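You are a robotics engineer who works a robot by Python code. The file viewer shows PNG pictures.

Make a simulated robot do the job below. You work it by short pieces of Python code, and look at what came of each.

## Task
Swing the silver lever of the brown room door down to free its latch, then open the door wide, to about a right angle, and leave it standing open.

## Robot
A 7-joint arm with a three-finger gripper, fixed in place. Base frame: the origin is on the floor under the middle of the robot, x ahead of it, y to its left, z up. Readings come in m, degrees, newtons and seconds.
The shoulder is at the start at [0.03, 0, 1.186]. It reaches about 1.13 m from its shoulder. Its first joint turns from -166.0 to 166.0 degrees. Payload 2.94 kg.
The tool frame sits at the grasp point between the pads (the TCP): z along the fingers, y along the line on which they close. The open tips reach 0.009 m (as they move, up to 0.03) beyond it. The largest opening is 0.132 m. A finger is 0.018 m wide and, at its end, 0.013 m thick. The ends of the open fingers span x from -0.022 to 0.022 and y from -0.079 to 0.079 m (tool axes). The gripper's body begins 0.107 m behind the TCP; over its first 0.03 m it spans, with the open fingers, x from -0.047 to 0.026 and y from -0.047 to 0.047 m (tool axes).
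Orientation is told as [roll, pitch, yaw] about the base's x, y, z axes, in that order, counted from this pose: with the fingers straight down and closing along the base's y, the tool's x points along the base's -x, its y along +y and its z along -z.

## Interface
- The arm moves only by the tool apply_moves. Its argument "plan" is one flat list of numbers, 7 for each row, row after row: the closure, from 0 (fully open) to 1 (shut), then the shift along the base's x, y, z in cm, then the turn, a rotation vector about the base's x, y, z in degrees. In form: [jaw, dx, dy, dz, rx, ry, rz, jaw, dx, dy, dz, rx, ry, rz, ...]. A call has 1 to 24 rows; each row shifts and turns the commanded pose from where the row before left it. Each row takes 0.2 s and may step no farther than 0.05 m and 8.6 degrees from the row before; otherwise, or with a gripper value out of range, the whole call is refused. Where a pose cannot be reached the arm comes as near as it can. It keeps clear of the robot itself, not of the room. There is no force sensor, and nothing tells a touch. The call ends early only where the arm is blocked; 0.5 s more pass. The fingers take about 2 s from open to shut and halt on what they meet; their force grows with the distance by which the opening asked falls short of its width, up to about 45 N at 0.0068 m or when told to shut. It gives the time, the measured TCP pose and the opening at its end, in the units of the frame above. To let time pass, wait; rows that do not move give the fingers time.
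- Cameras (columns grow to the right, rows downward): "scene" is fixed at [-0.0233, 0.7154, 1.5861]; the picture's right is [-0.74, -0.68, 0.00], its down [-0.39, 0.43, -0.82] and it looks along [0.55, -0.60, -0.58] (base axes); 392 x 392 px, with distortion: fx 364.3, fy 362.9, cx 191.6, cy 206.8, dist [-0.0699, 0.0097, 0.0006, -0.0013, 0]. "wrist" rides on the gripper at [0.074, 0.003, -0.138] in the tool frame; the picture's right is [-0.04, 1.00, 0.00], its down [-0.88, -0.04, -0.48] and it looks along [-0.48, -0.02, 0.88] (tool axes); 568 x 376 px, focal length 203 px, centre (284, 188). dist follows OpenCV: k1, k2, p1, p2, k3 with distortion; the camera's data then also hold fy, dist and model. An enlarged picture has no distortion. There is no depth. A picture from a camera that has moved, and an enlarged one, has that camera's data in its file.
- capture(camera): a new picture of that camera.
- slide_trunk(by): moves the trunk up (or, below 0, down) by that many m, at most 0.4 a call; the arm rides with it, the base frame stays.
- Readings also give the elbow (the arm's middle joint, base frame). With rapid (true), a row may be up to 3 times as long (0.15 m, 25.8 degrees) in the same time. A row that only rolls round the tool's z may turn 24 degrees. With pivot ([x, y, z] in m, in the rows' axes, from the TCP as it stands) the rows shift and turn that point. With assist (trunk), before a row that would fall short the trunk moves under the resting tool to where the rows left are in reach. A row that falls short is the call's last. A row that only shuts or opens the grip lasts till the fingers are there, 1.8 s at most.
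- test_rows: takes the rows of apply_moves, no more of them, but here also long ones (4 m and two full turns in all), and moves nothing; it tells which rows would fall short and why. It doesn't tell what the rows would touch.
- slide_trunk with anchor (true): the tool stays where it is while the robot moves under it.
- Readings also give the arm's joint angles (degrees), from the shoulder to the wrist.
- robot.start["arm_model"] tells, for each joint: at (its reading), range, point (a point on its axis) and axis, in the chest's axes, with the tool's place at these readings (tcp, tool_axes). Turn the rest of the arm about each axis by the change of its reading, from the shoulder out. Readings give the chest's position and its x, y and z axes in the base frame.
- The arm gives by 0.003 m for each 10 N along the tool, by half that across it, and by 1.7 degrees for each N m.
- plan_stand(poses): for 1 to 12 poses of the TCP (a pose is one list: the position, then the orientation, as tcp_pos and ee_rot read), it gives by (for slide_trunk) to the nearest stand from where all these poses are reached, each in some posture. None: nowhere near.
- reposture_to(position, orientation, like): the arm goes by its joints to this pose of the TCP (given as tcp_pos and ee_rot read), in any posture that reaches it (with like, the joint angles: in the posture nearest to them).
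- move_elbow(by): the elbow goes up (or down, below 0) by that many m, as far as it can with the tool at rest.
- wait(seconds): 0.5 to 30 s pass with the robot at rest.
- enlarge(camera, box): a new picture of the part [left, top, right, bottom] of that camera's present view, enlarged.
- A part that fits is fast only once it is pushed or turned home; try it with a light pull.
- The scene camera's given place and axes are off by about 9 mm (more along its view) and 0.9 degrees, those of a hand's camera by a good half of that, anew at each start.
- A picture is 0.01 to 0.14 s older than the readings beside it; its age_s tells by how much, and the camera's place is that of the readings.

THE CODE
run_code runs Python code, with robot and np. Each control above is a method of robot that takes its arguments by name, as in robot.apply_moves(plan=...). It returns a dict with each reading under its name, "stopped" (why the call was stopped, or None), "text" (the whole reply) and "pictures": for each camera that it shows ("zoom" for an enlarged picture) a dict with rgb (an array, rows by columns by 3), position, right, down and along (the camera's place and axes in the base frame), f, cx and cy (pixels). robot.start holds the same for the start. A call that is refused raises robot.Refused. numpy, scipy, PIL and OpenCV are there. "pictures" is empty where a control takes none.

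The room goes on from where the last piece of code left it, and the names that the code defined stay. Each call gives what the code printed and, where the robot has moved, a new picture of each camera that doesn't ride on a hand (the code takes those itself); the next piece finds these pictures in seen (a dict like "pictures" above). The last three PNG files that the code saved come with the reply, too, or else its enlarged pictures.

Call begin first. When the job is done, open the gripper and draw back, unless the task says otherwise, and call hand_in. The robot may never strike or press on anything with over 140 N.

Request:
begin()

```text
The code runs in /workdir/runs/start0.
clock: 0.0
tcp_pos: [0.646, 0.1767, 1.1749]
ee_rot: [0.0, 0.1, -0.1]
opening: 0.132
joint angles: [-15.9, 17.2, 19.3, 74.1, 0.0, 69.1, 15.9]
elbow: [0.2532, 0.0631, 1.5573]
trunk travel left (down, up): [-0.25, 0.29]
chest position: [0.0052, 0.0027, 1.1844]
chest axes: [[1.0, -0.0002, -0.005], [0.0002, 1.0, -0.0022], [0.005, 0.0022, 1.0]]
at 0 s; pictures: scene
```

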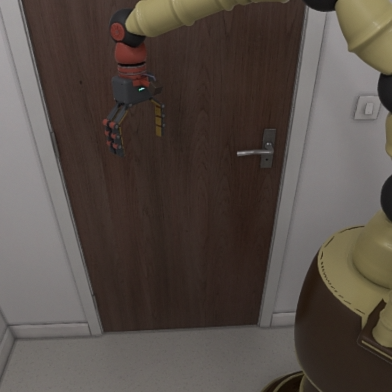

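```python
print({k:v for k,v in robot.start.items() if k not in('pictures',)})
from PIL import Image
def save(p,name,scale=1):
    im=Image.fromarray(p['rgb'].astype(np.uint8))
    if scale!=1: im=im.resize((int(im.width*scale),int(im.height*scale)),Image.LANCZOS)
    im.save(name)
r=robot.capture(camera='wrist'); w0=r['pictures']['wrist']; print({k:v for k,v in w0.items() if k!='rgb'}); save(w0,'w.png',2)
r=robot.capture(camera='scene'); s0=r['pictures']['scene']; print({k:v for k,v in s0.items() if k!='rgb'}); save(s0,'s.png',3)
r=robot.enlarge(camera='scene',box=[225,115,295,185]); z0=r['pictures']['zoom']; print({k:v for k,v in z0.items() if k!='rgb'}); save(z0,'z.png',2)
```

```text
{'stopped': None, 'text': 'clock: 0.0\ntcp_pos: [0.646, 0.1767, 1.1749]\nee_rot: [0.0, 0.1, -0.1]\nopening: 0.132\njoint angles: [-15.9, 17.2, 19.3, 74.1, 0.0, 69.1, 15.9]\nelbow: [0.2532, 0.0631, 1.5573]\ntrunk travel left (down, up): [-0.25, 0.29]\nchest position: [0.0052, 0.0027, 1.1844]\nchest axes: [[1.0, -0.0002, -0.005], [0.0002, 1.0, -0.0022], [0.005, 0.0022, 1.0]]', 'clock': 0.0, 'tcp_pos': [0.646, 0.1767, 1.1749], 'ee_rot': [0.0, 0.1, -0.1], 'opening': 0.132, 'joint angles': [-15.9, 17.2, 19.3, 74.1, 0.0, 69.1, 15.9], 'elbow': [0.2532, 0.0631, 1.5573], 'trunk travel left (down, up)': [-0.25, 0.29], 'chest position': [0.0052, 0.0027, 1.1844], 'chest axes': [[1.0, -0.0002, -0.005], [0.0002, 1.0, -0.0022], [0.005, 0.0022, 1.0]], 'arm_model': {'at': [-15.9, 17.24, 19.3, 74.15, 0.01, 69.08, 15.9], 'range': [[-164.0, 164.0], [-84.0, 118.0], [-26.0, 95.0], [2.0, 147.0], [-164.0, 164.0], [-115.0, 115.0], [-172.0, 172.0]], 'point': [[0.025, -0.0022, -0.1768], [0.0241, -0.0026, 0.0012], [0.0868, 0.0151, 0.2151], [0.2462, 0.0603, 0.3709], [0.3792, 0.0982, 0.3639], [0.6322, 0.1704, 0.2662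], [0.6328, 0.1706, 0.1962]], 'axis': [[0.005, 0.0022, -1.0], [-0.274, 0.9617, 0.0008], [-0.274, 0.9617, 0.0008], [-0.274, 0.9617, 0.0008], [0.9015, 0.2571, -0.3482], [-0.2739, 0.9617, 0.0009], [0.0089, 0.0034, -1.0]], 'slides': [False, False, False, False, False, False, False], 'tcp': [0.6346, 0.1713, -0.0018], 'tool_axes': [[-1.0, 0.0001, -0.0089], [0.0001, 1.0, 0.0034], [0.0089, 0.0034, -1.0]]}}
{'position': array([0.5708, 0.18  , 1.3123]), 'right': array([ 4.270e-02,  9.991e-01, -8.000e-04]), 'down': array([ 0.8791, -0.0371,  0.4753]), 'along': array([ 0.4748, -0.0211, -0.8799]), 'f': 203.0, 'cx': 284.0, 'cy': 188.0, 'age_s': 0.091}
{'position': array([-0.0233,  0.7154,  1.5861]), 'right': array([-0.7376, -0.6752,  0.    ]), 'down': array([-0.3897,  0.4257, -0.8166]), 'along': array([ 0.5514, -0.6023, -0.5772]), 'f': 364.3, 'cx': 191.6, 'cy': 206.8, 'fy': 362.9, 'dist': array([-0.0699,  0.0097,  0.0006, -0.0013,  0.    ]), 'model': 'radial', 'age_s': 0.098}
{'position': array([-0.0233,  0.7154,  1.5861]), 'right': array([-0.7376, -0.6752,  0.    ]), 'down': array([-0.3897,  0.4257, -0.8166]), 'along': array([ 0.5514, -0.6023, -0.5772]), 'f': 2001.7, 'cx': -183.5, 'cy': 512.2, 'age_s': 0.098}
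at 0 s; pictures: w.png, s.png, z.png
```

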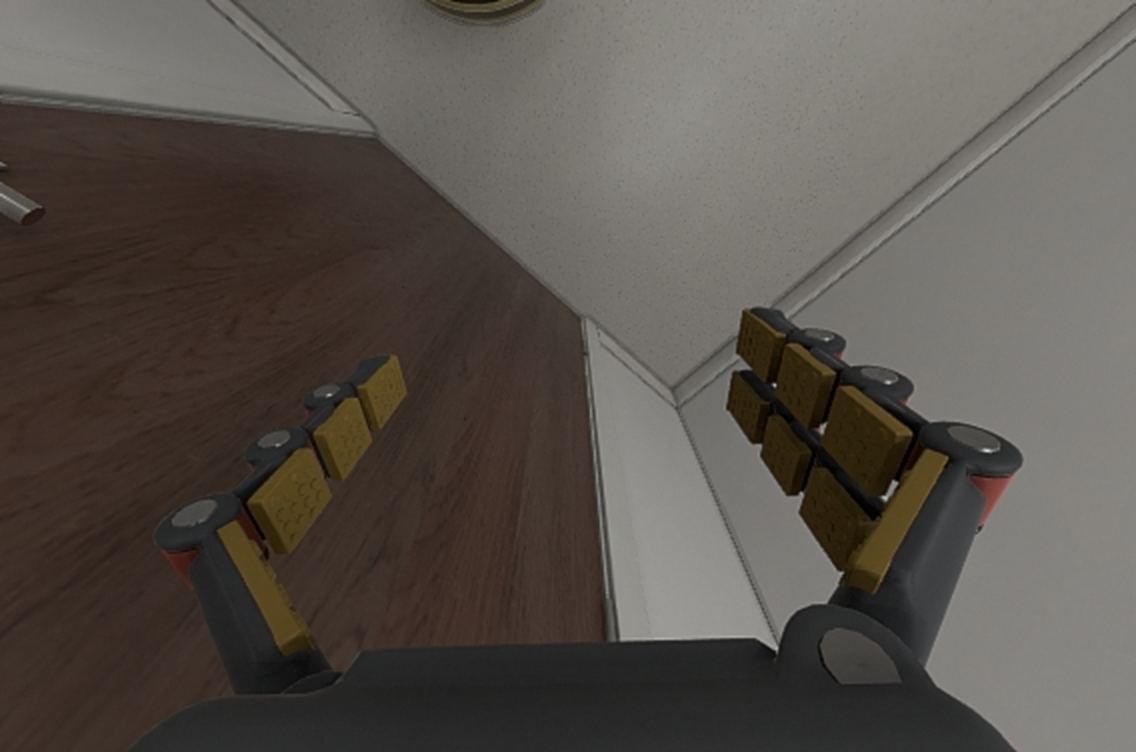

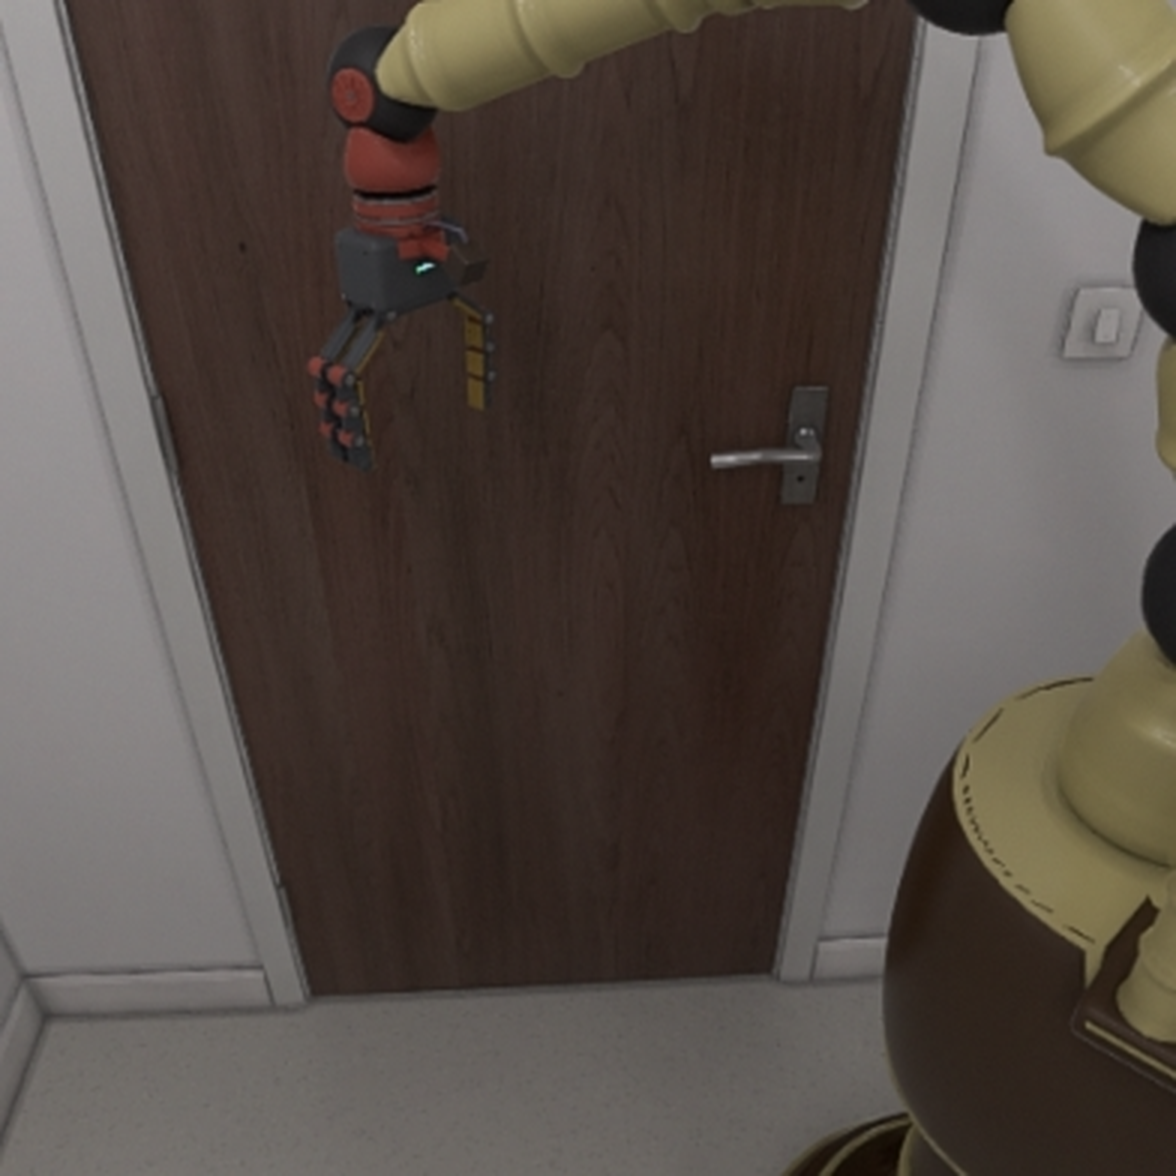

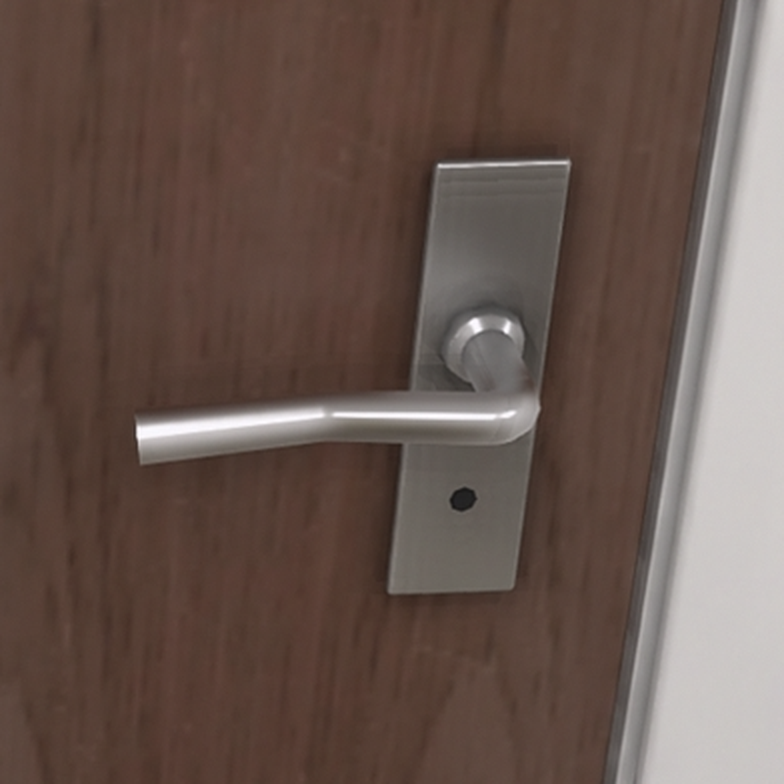

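```python
import cv2
from scipy.spatial.transform import Rotation as Rot
def ray(p,u,v):
    if 'dist' in p and p.get('dist') is not None:
        K=np.array([[p['f'],0,p['cx']],[0,p.get('fy',p['f']),p['cy']],[0,0,1]])
        x,y=cv2.undistortPoints(np.array([[[u,v]]],float),K,np.array(p['dist']))[0,0]
    else:
        x=(u-p['cx'])/p['f'];y=(v-p['cy'])/p['f']
    d=p['right']*x+p['down']*y+p['along']
    return np.array(p['position']),d/np.linalg.norm(d)
def proj(p,X):
    d=np.array(X)-p['position']; c=np.array([d@p['right'],d@p['down'],d@p['along']])
    x,y=c[0]/c[2],c[1]/c[2]
    if 'dist' in p and p.get('dist') is not None:
        k1,k2,p1,p2,k3=p['dist'];r2=x*x+y*y;f=1+k1*r2+k2*r2*r2
        x,y=x*f+2*p1*x*y+p2*(r2+2*x*x),y*f+p1*(r2+2*y*y)+2*p2*x*y
    return np.array([p['cx']+p['f']*x,p['cy']+p.get('fy',p['f'])*y])
def hit(p,u,v,n=(0,0,1),c=0):
    o,d=ray(p,u,v);n=np.array(n,float);t=(c-o@n)/(d@n);return o+t*d
def tri(rs):
    A=np.zeros((3,3));b=np.zeros(3)
    for o,d in rs:
        M=np.eye(3)-np.outer(d,d);A+=M;b+=M@o
    X=np.linalg.solve(A,b)
    return X,[np.linalg.norm(np.cross(X-o,d)) for o,d in rs]
np.set_printoptions(precision=4,suppress=True)
for n,(u,v) in dict(hinge=(310,997),latch=(777,975),corner=(45,1018),).items():
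    print(n,hit(s0,u/3-.33,v/3-.33))
for n,(u,v) in dict(hinge=(582,318),latch=(378,137),corner=(672,390),wall2=(1136,0)).items():
    print(n,hit(w0,u/2,v/2))
print(tri([ray(z0,138,438),ray(w0,33/2,215/2)]))
for i,b in enumerate([[20,100,100,180],[70,270,150,350],[220,280,300,360]]):
    r=robot.enlarge(camera='scene',box=b); save(r['pictures']['zoom'],f'z{i}.png'); globals()[f'zz{i}']=r['pictures']['zoom']
```

```text
hinge [1.0746 0.1858 0.    ]
latch [ 0.5141 -0.389   0.    ]
corner [1.3666 0.5212 0.    ]
hinge [1.0563 0.2058 0.    ]
latch [ 0.4998 -0.3484  0.    ]
corner [1.3549 0.5348 0.    ]
wall2 [0.2931 1.5815 0.    ]
(array([ 0.6021, -0.3304,  0.849 ]), [np.float64(0.04021739005208055), np.float64(0.040217390052080824)])
at 0 s; pictures: z0.png, z1.png, z2.png
```

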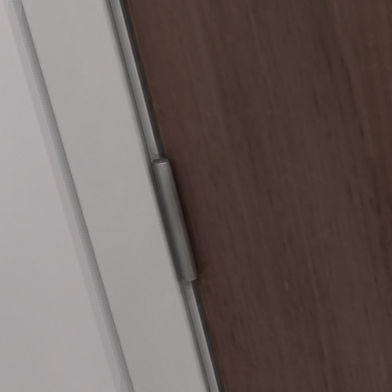

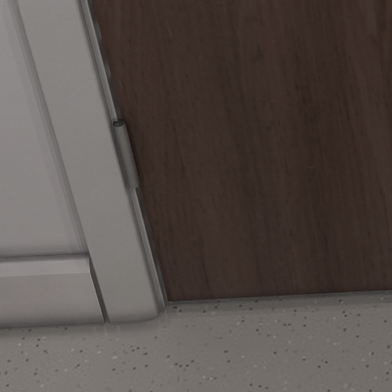

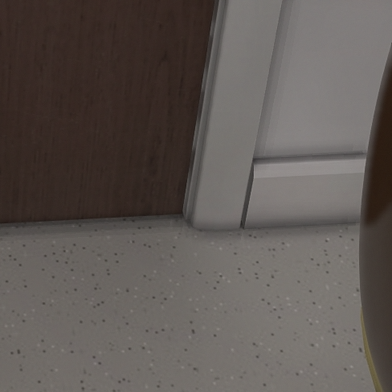

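```python
H=np.array([1.0746,0.1858,0]);L=np.array([0.5141,-0.389,0])
u=(L-H)/np.linalg.norm(L-H); n=np.array([u[1],-u[0],0]); print(u,n,np.linalg.norm(L-H))
for nm,(a,b,off) in dict(rose=(484,343,0.01),tl=(437,162,0.005),tr=(570,160,.005),bl=(388,594,.005),br=(513,590,.005),elbow=(510,415,0.06),kink=(327,417,.06),tip=(138,438,.06)).items():
    X=hit(z0,a,b,n,n@H+off); print(nm,X,(X-H)@u)
am=robot.start['arm_model']
AT=np.array(am['at']);PT=np.array(am['point']);AX=np.array(am['axis']);AX/=np.linalg.norm(AX,axis=1)[:,None];RG=np.array(am['range'])
TA=np.array(am['tool_axes']).T
def fk(q,chest=None,cax=None):
    if chest is None: chest=np.array(robot.start['chest position']); 
    if cax is None: cax=np.array(robot.start['chest axes'])
    R=np.array(cax).T.copy();t=np.array(chest,float);pts=[]
    for i in range(7):
        pts.append(R@PT[i]+t)
        Ri=Rot.from_rotvec(AX[i]*np.radians(q[i]-AT[i])).as_matrix()
        t=t+R@(PT[i]-Ri@PT[i]);R=R@Ri
    pts.append(R@np.array(am['tcp'])+t)
    return np.array(pts),R@TA
print(fk(AT)); print(fk(np.zeros(7)))
R0=np.diag([-1.,1,-1])
def R_of(e): return Rot.from_euler('xyz',e,degrees=True).as_matrix()@R0
def e_of(R): return Rot.from_matrix(R@R0.T).as_euler('xyz',degrees=True)
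print(R_of(robot.start['ee_rot']))
```

```text
[-0.6981 -0.716   0.    ] [-0.716   0.6981  0.    ] 0.8028420081186585
rose [ 0.4355 -0.4553  0.8971] 0.905190111880688
tl [ 0.4774 -0.4195  1.0298] 0.8502832237879074
tr [ 0.4167 -0.4817  1.0289] 0.937239162897912
bl [ 0.4588 -0.4386  0.6801] 0.8769480708576378
br [ 0.3929 -0.5062  0.6797] 0.9713555585176181
elbow [ 0.3955 -0.4247  0.8709] 0.911185123109678
kink [ 0.4819 -0.3361  0.8738] 0.7874666911457134
tip [ 0.5691 -0.2466  0.8619] 0.6625224605084477
(array([[0.0293, 0.0001, 1.0075],
       [0.0293, 0.0001, 1.1855],
       [0.0931, 0.0183, 1.399 ],
       [0.2533, 0.0638, 1.5539],
       [0.3862, 0.1016, 1.5462],
       [0.6388, 0.1736, 1.4471],
       [0.639 , 0.1736, 1.3771],
       [0.6398, 0.1739, 1.1791]]), array([[-1.    ,  0.0003,  0.0039],
       [ 0.0003,  1.    ,  0.0012],
       [-0.0039,  0.0012, -1.0001]]))
(array([[ 0.0293,  0.0001,  1.0075],
       [ 0.0293,  0.0001,  1.1855],
       [ 0.0293,  0.0001,  1.4091],
       [ 0.0709,  0.    ,  1.6327],
       [ 0.0293,  0.    ,  1.7648],
       [ 0.0293,  0.    ,  2.0454],
       [ 0.0293, -0.    ,  2.1154],
       [ 0.0292, -0.    ,  2.3134]]), array([[ 1.0001,  0.0001, -0.0001],
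       [-0.0002,  1.    , -0.0002],
       [ 0.0001,  0.0002,  1.0001]]))
[[-1.      0.0017 -0.0017]
 [ 0.0017  1.      0.    ]
 [ 0.0017  0.     -1.    ]]
at 0 s; pictures: none, as the robot has not moved
```

```python
for nm,(a,b,off) in dict(rose=(484,343,0.01),tl=(437,162,0.005),tr=(570,160,.005),bl=(388,594,.005),br=(513,590,.005),elbow=(510,415,0.06),kink=(327,417,.06),tip=(138,438,.06)).items():
    X=hit(z0,a/2,b/2,n,n@H+off); print(nm,X,(X-H)@u)
print(tri([ray(z0,138/2,438/2),ray(w0,33/2,215/2)]))
def Rzy(z,y):
    z=np.array(z,float);z/=np.linalg.norm(z);y=np.array(y,float);y-=z*(y@z);y/=np.linalg.norm(y)
    return np.column_stack([np.cross(y,z),y,z])
for yy in (1,-1):
  for d in (0.0,0.1,0.2):
    P=np.array([0.55,-0.23,1.04])+n*d
    print(yy,d,robot.plan_stand(poses=[list(P)+list(e_of(Rzy(-n,[0,0,yy])))])['text'])
```

```text
rose [ 0.5627 -0.3249  1.029 ] 0.7230066506827696
tl [ 0.5809 -0.3134  1.0885] 0.7020648135262336
tr [ 0.5517 -0.3433  1.0881] 0.7438277917371302
bl [ 0.5799 -0.3144  0.9361] 0.7034805311911891
br [ 0.5506 -0.3444  0.9363] 0.7454161176074984
elbow [ 0.5293 -0.2874  1.0288] 0.7194805437502925
kink [ 0.5691 -0.2467  1.0298] 0.6625951045797467
tip [ 0.6095 -0.2052  1.0243] 0.6046240335481952
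(array([ 0.5874, -0.1669,  1.0404]), [np.float64(0.006412832599514957), np.float64(0.006412832599514609)])
1 0.0 by: 0.0
1 0.1 by: 0.0
1 0.2 by: 0.1
-1 0.0 by: 0.0
-1 0.1 by: 0.0
-1 0.2 by: 0.1
at 0 s; pictures: scene
```

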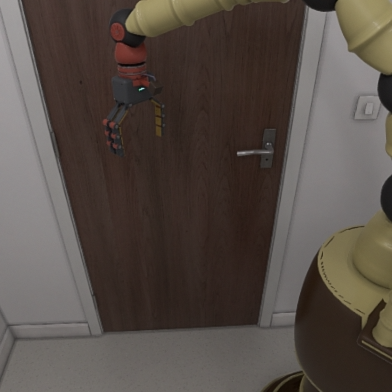

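```python
cmdP=np.array(robot.start['tcp_pos']);cmdR=R_of(robot.start['ee_rot']);jaw=0.0;last=robot.start
def rows_to(P0,R0_,P1,R1,j,sp=0.03,sa=6.0):
    rv=Rot.from_matrix(R1@R0_.T).as_rotvec(degrees=True);d=np.array(P1)-P0
    k=max(1,int(np.ceil(max(np.linalg.norm(d)/sp,np.linalg.norm(rv)/sa)-1e-9)))
    return [[j,*(d/k*100),*(rv/k)] for _ in range(k)]
def path_rows(poses,j=None,sp=0.03,sa=6.0):
    P,R=cmdP,cmdR;rows=[]
    for P1,R1 in poses:
        rows+=rows_to(P,R,P1,R1,jaw if j is None else j,sp,sa);P,R=np.array(P1),R1
    return rows
def flat(rows): return [float(x) for r in rows for x in r]
def show(r): print({k:r.get(k) for k in('clock','tcp_pos','ee_rot','opening','joint angles','elbow','stopped','trunk travel left (down, up)')})
def run_rows(rows,**kw):
    global cmdP,cmdR,last,jaw
    for i in range(0,len(rows),24):
        ch=rows[i:i+24];r=robot.apply_moves(plan=flat(ch),**kw);last=r
        for x in ch:
            cmdP=cmdP+np.array(x[1:4])/100;cmdR=Rot.from_rotvec(x[4:7],degrees=True).as_matrix()@cmdR;jaw=x[0]
        if r['stopped']:
            print('STOP',r['text']);sync();return r
    show(r);print(' err',np.array(r['tcp_pos'])-cmdP,Rot.from_matrix(R_of(r['ee_rot'])@cmdR.T).as_rotvec(degrees=True))
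    return r
def sync():
    global cmdP,cmdR
    cmdP=np.array(last['tcp_pos']);cmdR=R_of(last['ee_rot'])
def go(P,R=None,j=None,sp=0.03,sa=6.0):
    return run_rows(path_rows([(P,cmdR if R is None else R)],j,sp,sa))
def test(poses):
    rows=path_rows(poses,sp=1,sa=170); print(robot.test_rows(plan=flat(rows))['text'])
def cap(c,name=None,s=2):
    p=robot.capture(camera=c)['pictures'][c]
    if name: save(p,name,s)
    return p
def zoom(c,box,name=None,s=1):
    p=robot.enlarge(camera=c,box=[int(b) for b in box])['pictures']['zoom']
    if name: save(p,name,s)
    return p
nn=np.array([-1,1,0])/2**.5;uu=np.array([-1,-1,0])/2**.5;Z=np.array([0,0,1.])
a=np.radians(35)
RA=Rzy(-nn*np.sin(a)-Z*np.cos(a),-uu);PA=np.array([0.50,-0.03,1.12])
print(RA); test([(PA,RA)])
go(PA,RA); w1=cap('wrist','w.png')
```

```text
[[-0.5792  0.7071  0.4056]
 [ 0.5792  0.7071 -0.4056]
 [-0.5736 -0.     -0.8192]]
every row is in reach
{'clock': 3.2, 'tcp_pos': [0.4988, -0.0297, 1.1225], 'ee_rot': [-0.3, -35.2, -44.6], 'opening': 0.132, 'joint angles': [-12.3, -22.6, 43.0, 111.5, -50.4, 39.1, 94.9], 'elbow': [0.0578, 0.0072, 1.5882], 'stopped': None, 'trunk travel left (down, up)': [-0.25, 0.29]}
 err [-0.0012  0.0003  0.0025] [-0.3151  0.031   0.2275]
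at 3 s; pictures: scene, w.png
```

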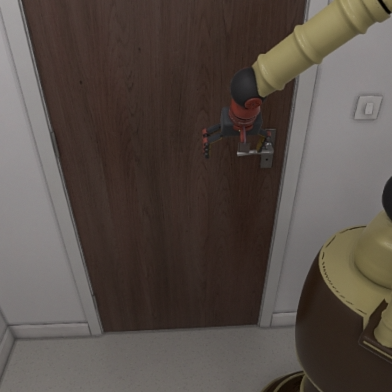

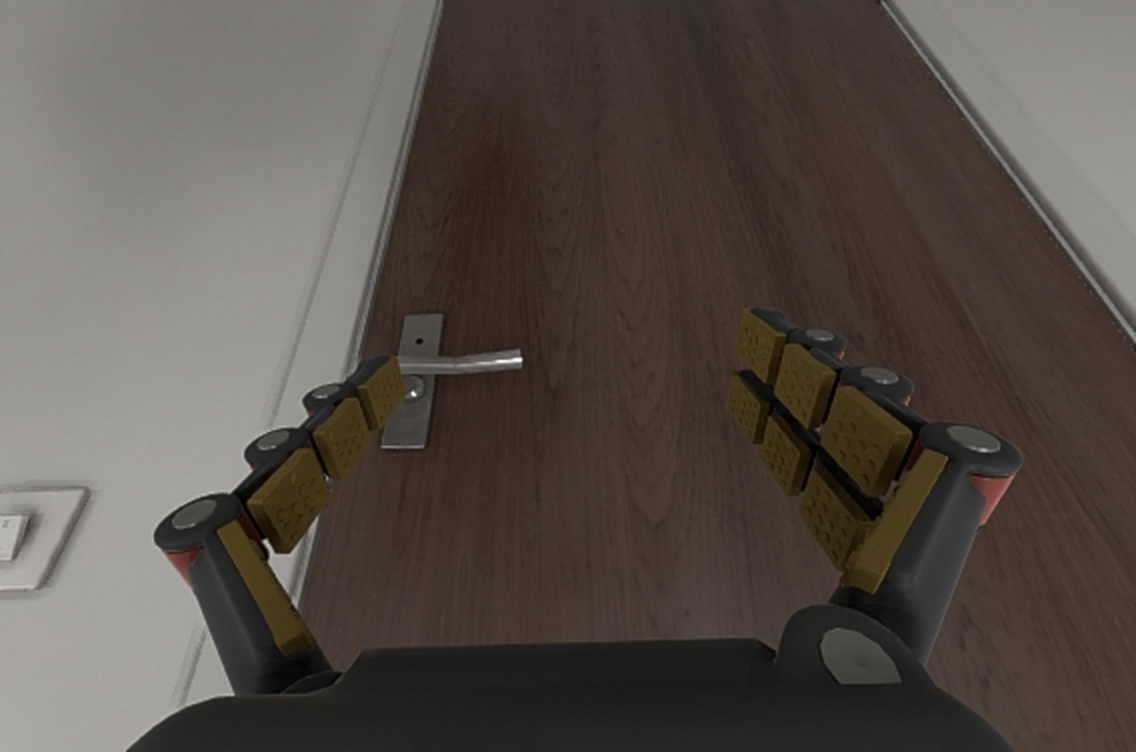

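```python
def zoom_at(X,half,name=None,s=1,c='wrist',ref=None):
    p=cap(c);uv=proj(p,X);W,Hh=p['rgb'].shape[1],p['rgb'].shape[0]
    hx=half;hy=half
    l=np.clip(uv[0]-hx,0,W-2*hx);t=np.clip(uv[1]-hy,0,Hh-2*hy)
    return p,zoom(c,[l,t,l+2*hx,t+2*hy],name,s)
C=np.array([0.56,-0.26,1.03])
w1,z1=zoom_at(C,55,'z1.png',2); print(z1['rgb'].shape)
go(np.array([0.42,-0.14,1.12]),RA); w2,z2=zoom_at(C,55,'z2.png',2)
a=np.radians(60)
RB=Rzy(-nn*np.sin(a)-Z*np.cos(a),-uu)
PB=np.array([0.47,-0.13,1.06]); test([(PB,RB)])
go(PB,RB); w3,z3=zoom_at(C,70,'z3.png',2)
```

```text
(376, 568, 3)
{'clock': 4.8, 'tcp_pos': [0.4193, -0.1417, 1.1229], 'ee_rot': [-0.3, -35.0, -44.5], 'opening': 0.132, 'joint angles': [6.8, -33.1, 39.9, 125.3, -49.6, 27.9, 78.7], 'elbow': [-0.023, 0.0064, 1.59], 'stopped': None, 'trunk travel left (down, up)': [-0.25, 0.29]}
 err [-0.0007 -0.0017  0.0029] [-0.1745  0.173   0.3279]
every row is in reach
{'clock': 6.6, 'tcp_pos': [0.4672, -0.132, 1.0615], 'ee_rot': [-0.4, -60.1, -44.7], 'opening': 0.132, 'joint angles': [-6.6, -51.1, 82.7, 108.9, -98.1, 43.4, 133.3], 'elbow': [0.0055, -0.0024, 1.4885], 'stopped': None, 'trunk travel left (down, up)': [-0.25, 0.29]}
 err [-0.0028 -0.002   0.0015] [-0.2121  0.0699 -0.0466]
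at 7 s; pictures: scene, z1.png, z2.png, z3.png
```

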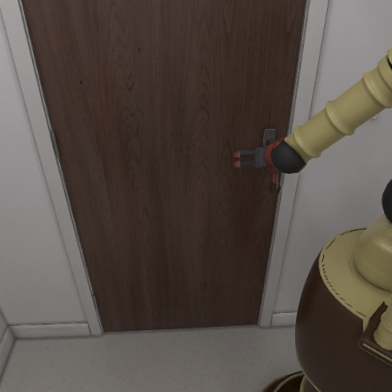

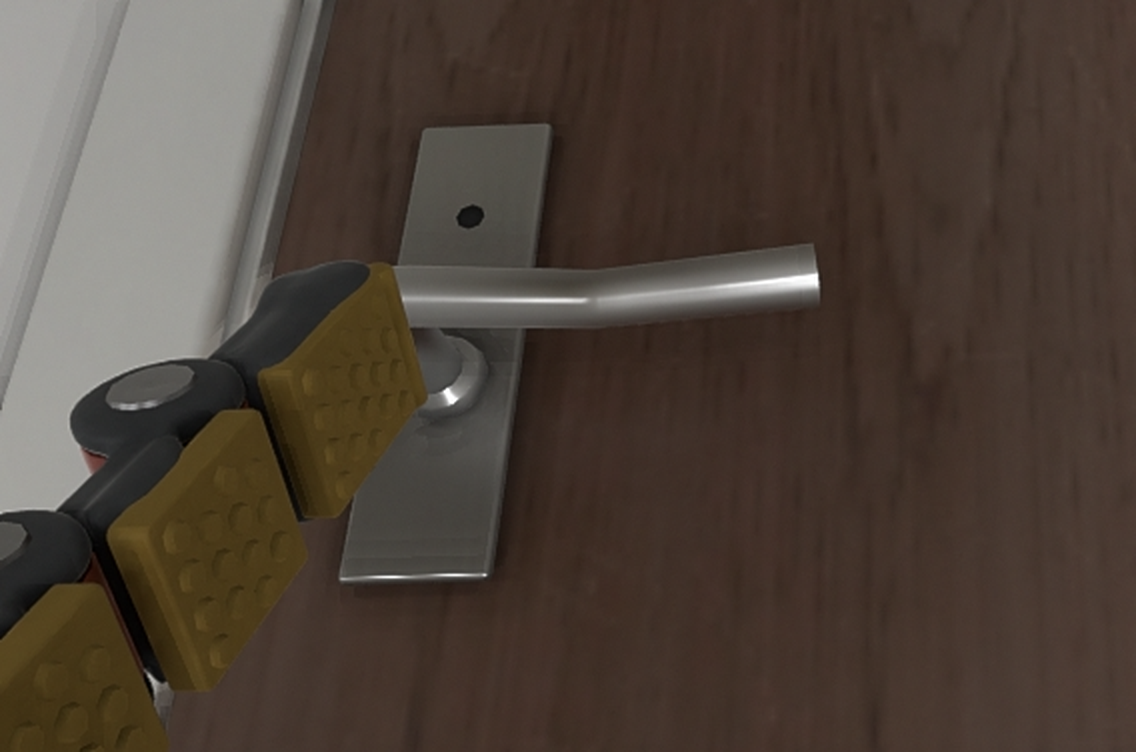

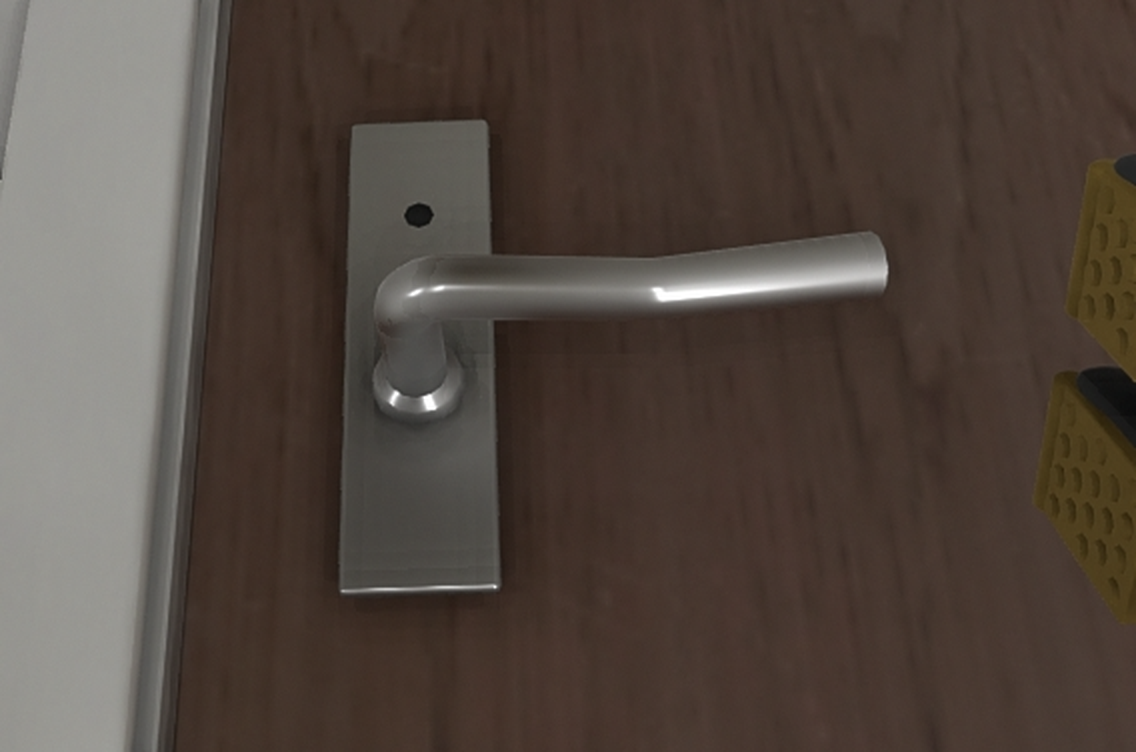

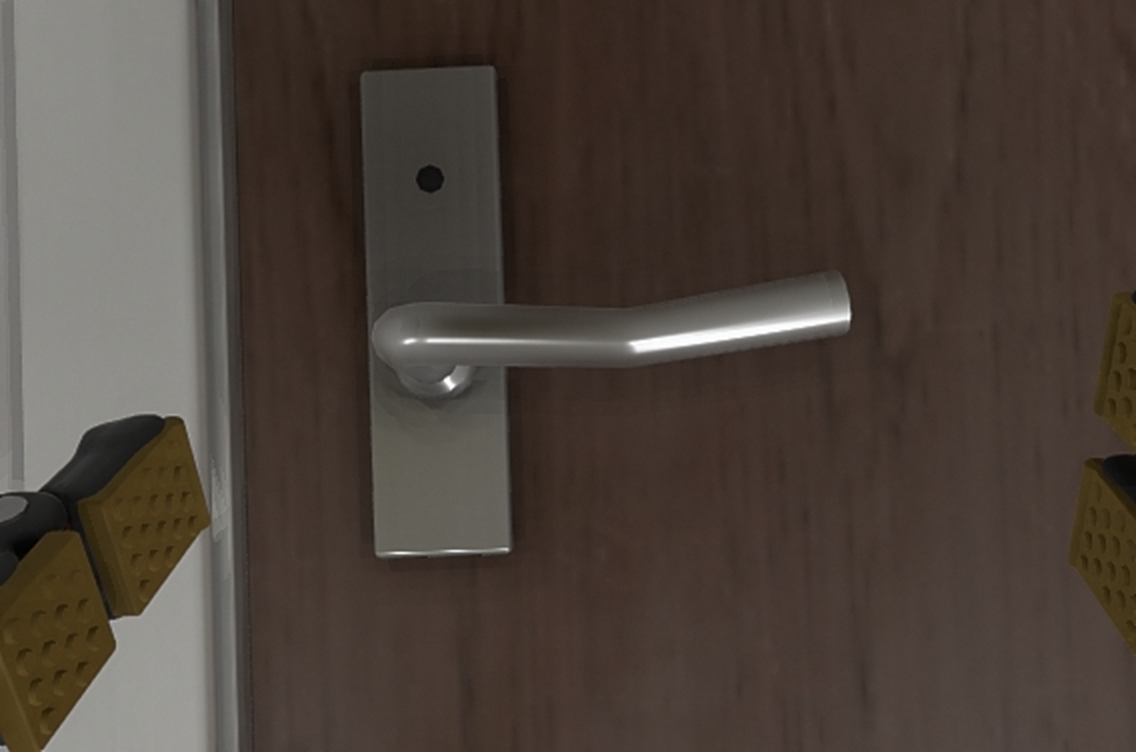

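```python
def r2(p,a,b): return ray(p,a/2-.25,b/2-.25)
F=dict(
 key=[(z1,470,216),(z2,419,215),(z3,430,178),(z0,462,499)],
 botL=[(z1,423,128),(z2,352,125),(z3,361,72),(z0,513,590)],
 botH=[(z1,550,124),(z2,487,121),(z3,495,66),(z0,388,594)],
 topL=[(z1,340,580),(z2,340,592),(z3,376,556),(z0,570,160)],
 topH=[(z1,490,576),(z2,499,588),(z3,511,551),(z0,437,162)],
 kink=[(z1,592,299),(z2,654,289),(z3,632,337),(z0,327,417)],
 tip=[(z1,816,275),(z2,880,262),(z3,842,302),(z0,138,438)],
 rose=[(z2,417,385),(z1,440,378),(z0,484,343)])
PTS={}
for k,v in F.items():
    X,e=tri([r2(*o) for o in v if o[0] is not z0]);PTS[k]=X
    print(k,X,np.round(e,4),'scene err px',proj(z0,X)*2-np.array(v[-1][1:]), 'n',X@nn,'u',X@uu)
for a_,b_ in(('botL','botH'),('topL','topH'),('kink','tip')):
    d=PTS[b_]-PTS[a_];print(np.degrees(np.arctan2(d[1],d[0])),np.linalg.norm(d))
save(w3,'w.png',2);save(w2,'w2.png',2)
```

```text
key [ 0.541  -0.3006  0.9655] [0.0002 0.0002 0.0002] scene err px [13.9331 70.4243] n -0.5951336646858991 u -0.16996806126152803
botL [ 0.5271 -0.3157  0.9314] [0.0001 0.0001 0.0001] scene err px [12.102  69.1172] n -0.595944863837421 u -0.14948755152284535
botH [ 0.5562 -0.2867  0.9315] [0.0003 0.0002 0.0004] scene err px [11.7941 67.4757] n -0.5960660550553339 u -0.19056329977517136
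topL [ 0.5277 -0.3155  1.0796] [0.0001 0.0001 0.0001] scene err px [15.7174 74.9566] n -0.5962364375490875 u -0.15005932650911805
topH [ 0.5572 -0.2872  1.0795] [0.0001 0.0001 0.0001] scene err px [14.6989 74.6165] n -0.5970573151594735 u -0.19095889526270524
kink [ 0.545  -0.2189  1.0253] [0.0011 0.0003 0.0013] scene err px [12.5007 69.2649] n -0.5401574552758601 u -0.2305194485083257
tip [ 0.5876 -0.1838  1.0174] [0.0008 0.0007 0.0006] scene err px [14.4302 67.468 ] n -0.5454169426953077 u -0.2855096223071172
rose [ 0.5397 -0.2996  1.0216] [0.0005 0.0005] scene err px [15.6963 70.0069] n -0.5934322409319115 u -0.16975610146698453
44.83095316707647 0.041076039173821195
43.85019548724136 0.04090793229969813
39.536613800073695 0.055810445848139684
at 7 s; pictures: w.png, w2.png
```

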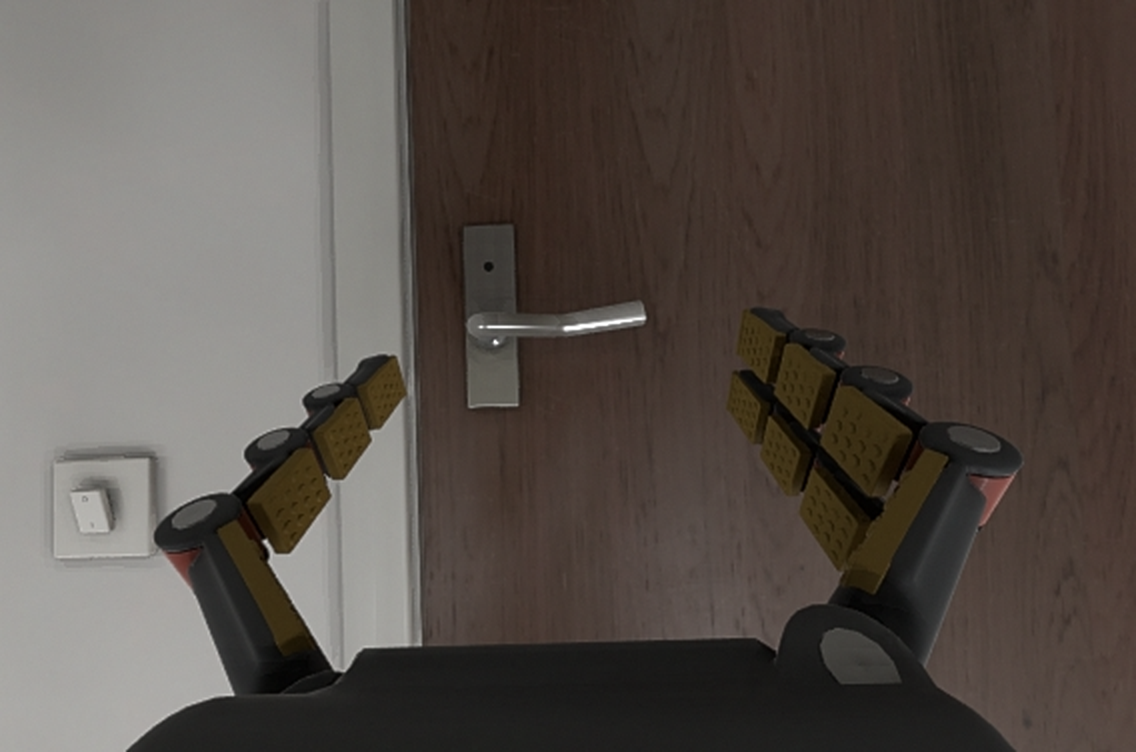

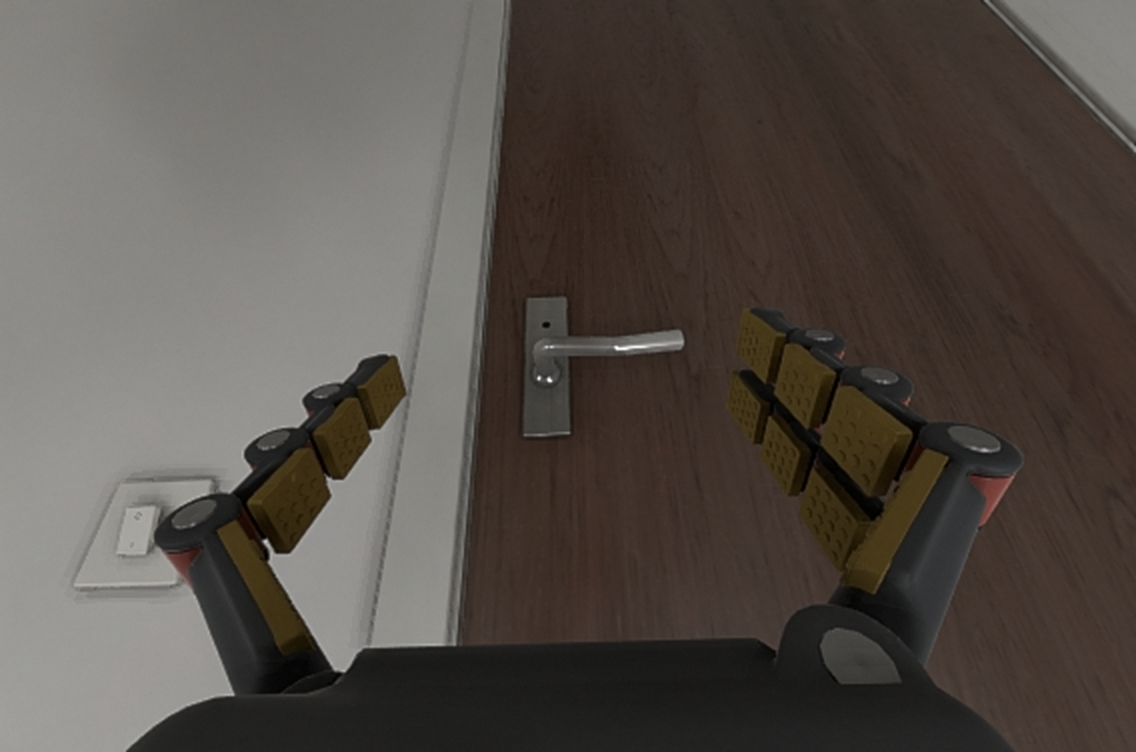

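```python
def Rlook(az,tilt):
    az=np.radians(az);t=np.radians(tilt);f=np.array([np.cos(az),np.sin(az),0])
    return Rzy(f*np.sin(t)-Z*np.cos(t),np.cross(Z,f))
K=hit(zz0,175,220,nn,-0.595);print(K)
P1=np.array([0.62,0.10,1.10]);R1=Rlook(5,55);P2=np.array([0.78,0.36,1.10]);R2=Rlook(-30,55)
test([(P1,R1),(P2,R2)])
go(P1,R1,sp=0.04); w4,z4=zoom_at(K,55,'z1.png',2)
go(P2,R2,sp=0.04); w5,z5=zoom_at(K,65,'z2.png',2); save(w5,'w.png',2)
```

```text
[1.053  0.2116 1.0641]
every row is in reach
{'clock': 8.9, 'tcp_pos': [0.6206, 0.0975, 1.1002], 'ee_rot': [-0.1, -55.0, 5.0], 'opening': 0.132, 'joint angles': [-11.8, -44.4, 87.4, 85.4, -119.8, 6.5, 123.8], 'elbow': [0.0564, 0.0041, 1.4809], 'stopped': None, 'trunk travel left (down, up)': [-0.25, 0.29]}
 err [ 0.0006 -0.0025  0.0002] [-0.0571 -0.005  -0.0819]
{'clock': 11.7, 'tcp_pos': [0.7807, 0.3595, 1.1013], 'ee_rot': [-0.6, -55.1, -29.3], 'opening': 0.132, 'joint angles': [-39.9, 29.0, 44.1, 43.5, -63.5, 59.3, 102.8], 'elbow': [0.2862, 0.2123, 1.4095], 'stopped': None, 'trunk travel left (down, up)': [-0.25, 0.29]}
 err [ 0.0007 -0.0005  0.0013] [-0.3482  0.0831  0.2082]
at 12 s; pictures: scene, z1.png, z2.png, w.png
```

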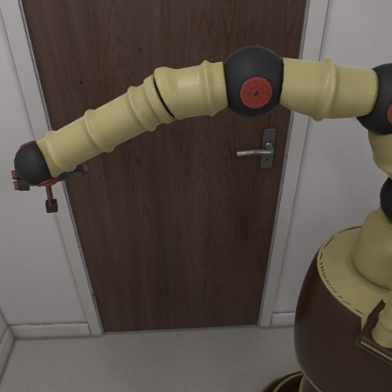

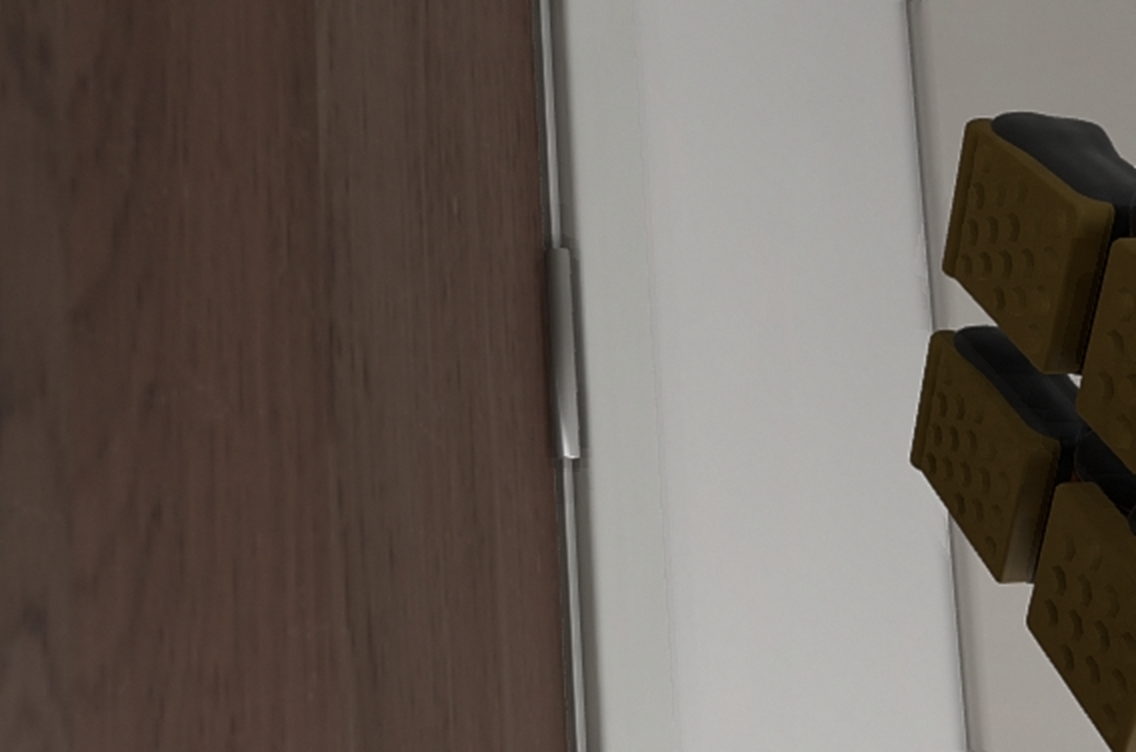

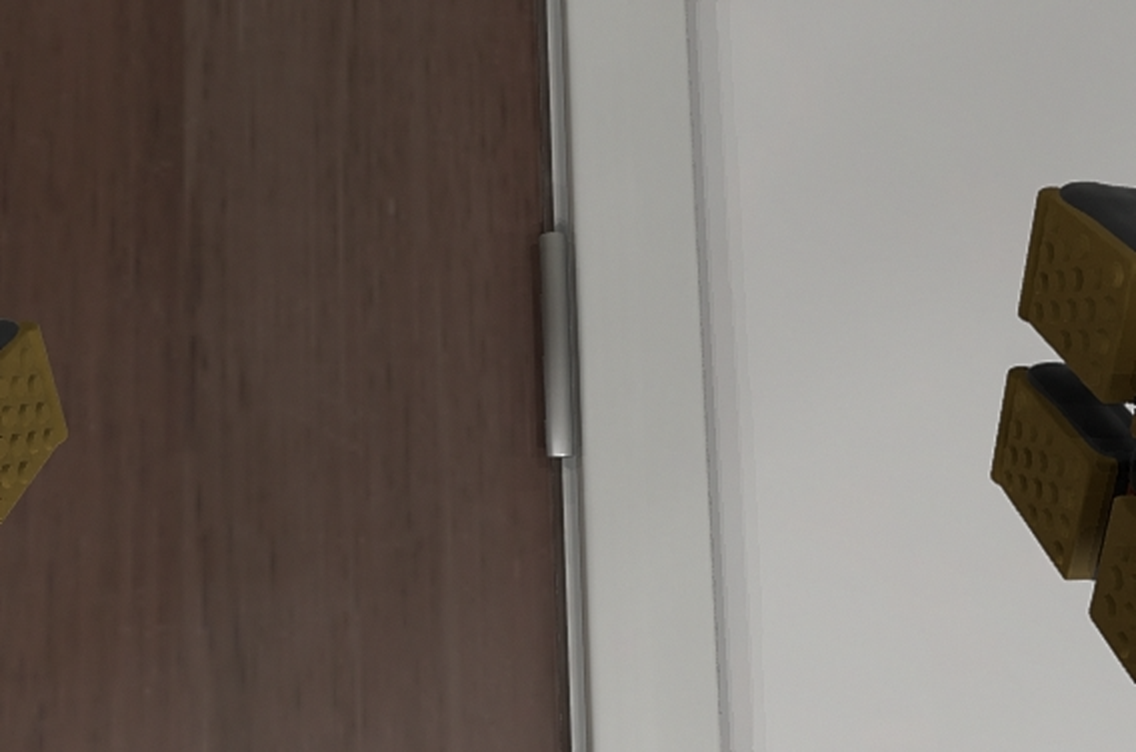

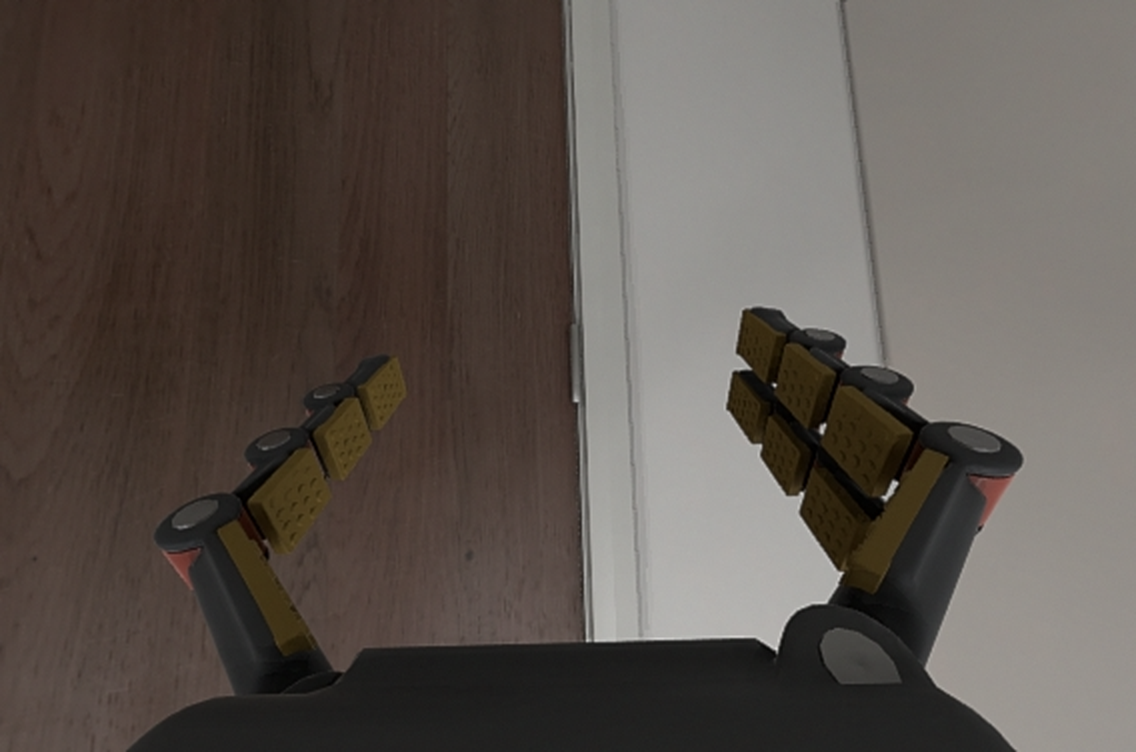

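```python
Ka,e=tri([r2(z4,560,248),r2(z5,553,233)]);print(Ka,e)
Kb,e=tri([r2(z4,568,458),r2(z5,560,457)]);print(Kb,e)
HG=(Ka+Kb)/2;HG[2]=0;print(HG,HG@nn,HG@uu)
print('edge',hit(z3,238/2,300/2,nn,-0.602), hit(z2,208/2,300/2,nn,-0.602))
P1=np.array([0.55,0.50,1.20]);R1=Rlook(60,45);P2=np.array([0.15,0.55,1.20]);R2=Rlook(120,50)
test([(P1,R1)])
go(P1,R1,sp=0.04); w6=cap('wrist','w.png')
```

```text
[1.0482 0.2082 1.0069] [np.float64(0.0016835924773876947), np.float64(0.0016835924773878131)]
[1.0497 0.2071 1.0971] [np.float64(0.0019557172560891027), np.float64(0.001955717256089219)]
[1.0489 0.2077 0.    ] -0.5948660777974368 -0.8885459768067283
edge [ 0.5018 -0.3495  0.9991] [ 0.5022 -0.3492  0.9881]
every row is in reach
{'clock': 16.4, 'tcp_pos': [0.5478, 0.4993, 1.2002], 'ee_rot': [-0.1, -45.1, 60.1], 'opening': 0.132, 'joint angles': [-38.4, 10.3, 14.6, 100.0, 52.6, 19.1, -66.7], 'elbow': [0.1626, 0.1092, 1.5994], 'stopped': None, 'trunk travel left (down, up)': [-0.25, 0.29]}
 err [-0.0022 -0.0007  0.0002] [ 0.0514 -0.1111  0.0292]
at 16 s; pictures: scene, w.png
```

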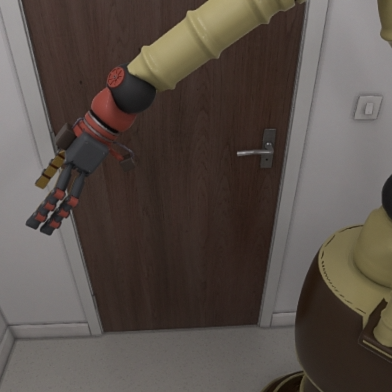

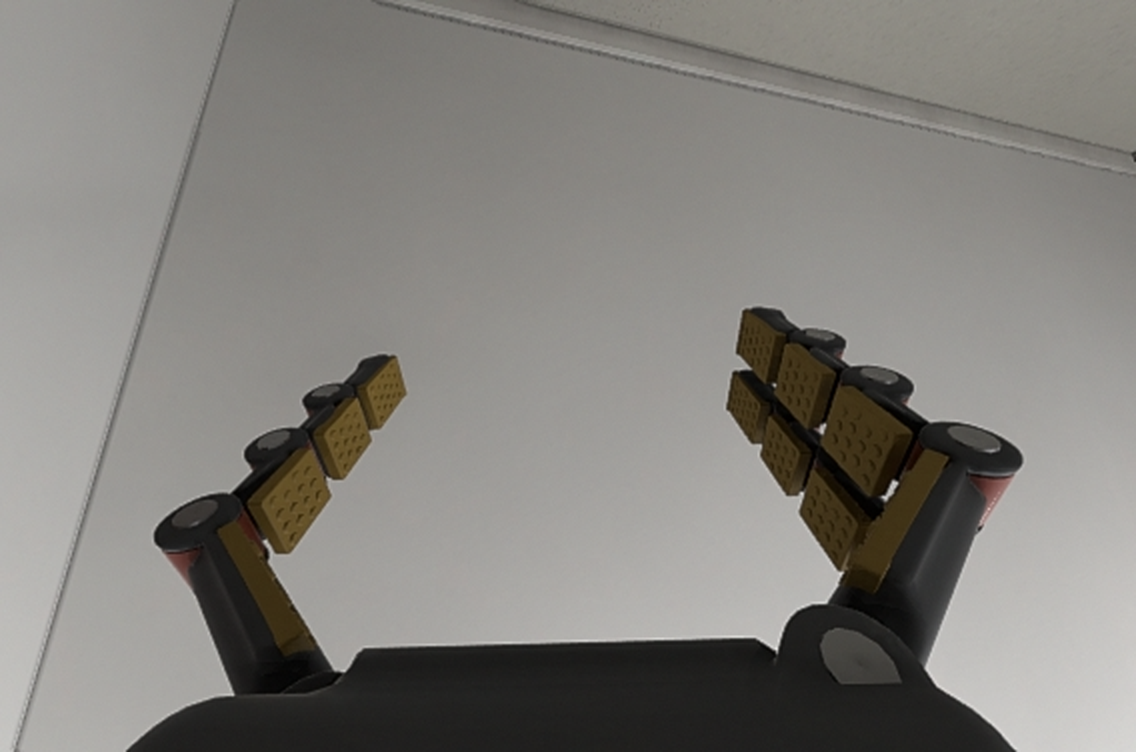

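```python
print('base edge',hit(w0,485/2,24/2))
P2=np.array([0.50,0.35,1.15]);R2=Rlook(205,35)
P1=np.array([0.50,0.45,1.15]);R1=Rlook(130,35)
test([(P1,R1)])
go(P1,R1,sp=0.04); w7=cap('wrist','w1.png')
test([(P2,R2)])
```

```text
base edge [ 0.27   -0.0162  0.    ]
every row is in reach
{'clock': 19.3, 'tcp_pos': [0.4978, 0.4496, 1.1503], 'ee_rot': [-0.3, -35.1, 130.2], 'opening': 0.132, 'joint angles': [-30.2, 24.9, 14.6, 79.8, 36.8, 71.3, -115.6], 'elbow': [0.2627, 0.1324, 1.5416], 'stopped': None, 'trunk travel left (down, up)': [-0.254, 0.286]}
 err [-0.0022 -0.0004  0.0003] [ 0.2347 -0.1234  0.0277]
every row is in reach
at 19 s; pictures: scene, w1.png
```

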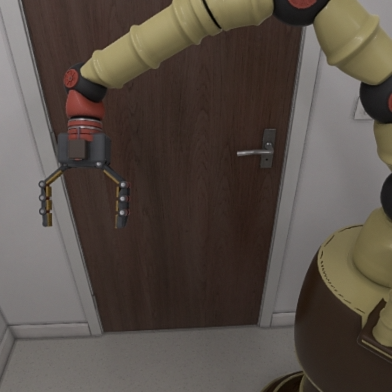

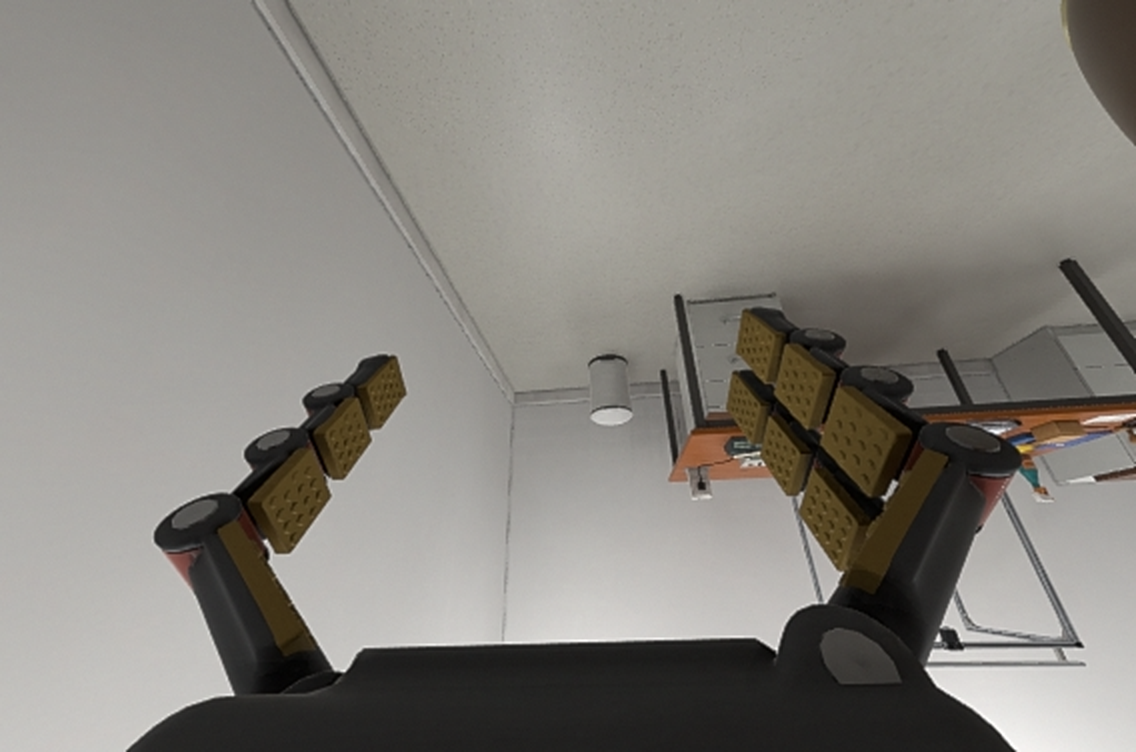

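```python
print('desk leg',hit(w7,1066/2,262/2),hit(w7,678/2,296/2))
P2=np.array([0.50,0.38,1.15]);R2=Rlook(195,25)
test([(P2,R2)])
go(P2,R2,sp=0.04); w8=cap('wrist','w1.png')
```

```text
desk leg [-2.0655  0.0508  0.    ] [-0.8459  1.2526  0.    ]
every row is in reach
{'clock': 21.9, 'tcp_pos': [0.4986, 0.38, 1.1506], 'ee_rot': [-0.1, -25.1, -165.0], 'opening': 0.132, 'joint angles': [-35.1, 31.8, 11.5, 68.7, 8.5, 91.4, -161.5], 'elbow': [0.2784, 0.1697, 1.5175], 'stopped': None, 'trunk travel left (down, up)': [-0.254, 0.286]}
 err [-0.0014  0.      0.0006] [ 0.0616  0.12   -0.0423]
at 22 s; pictures: scene, w1.png
```

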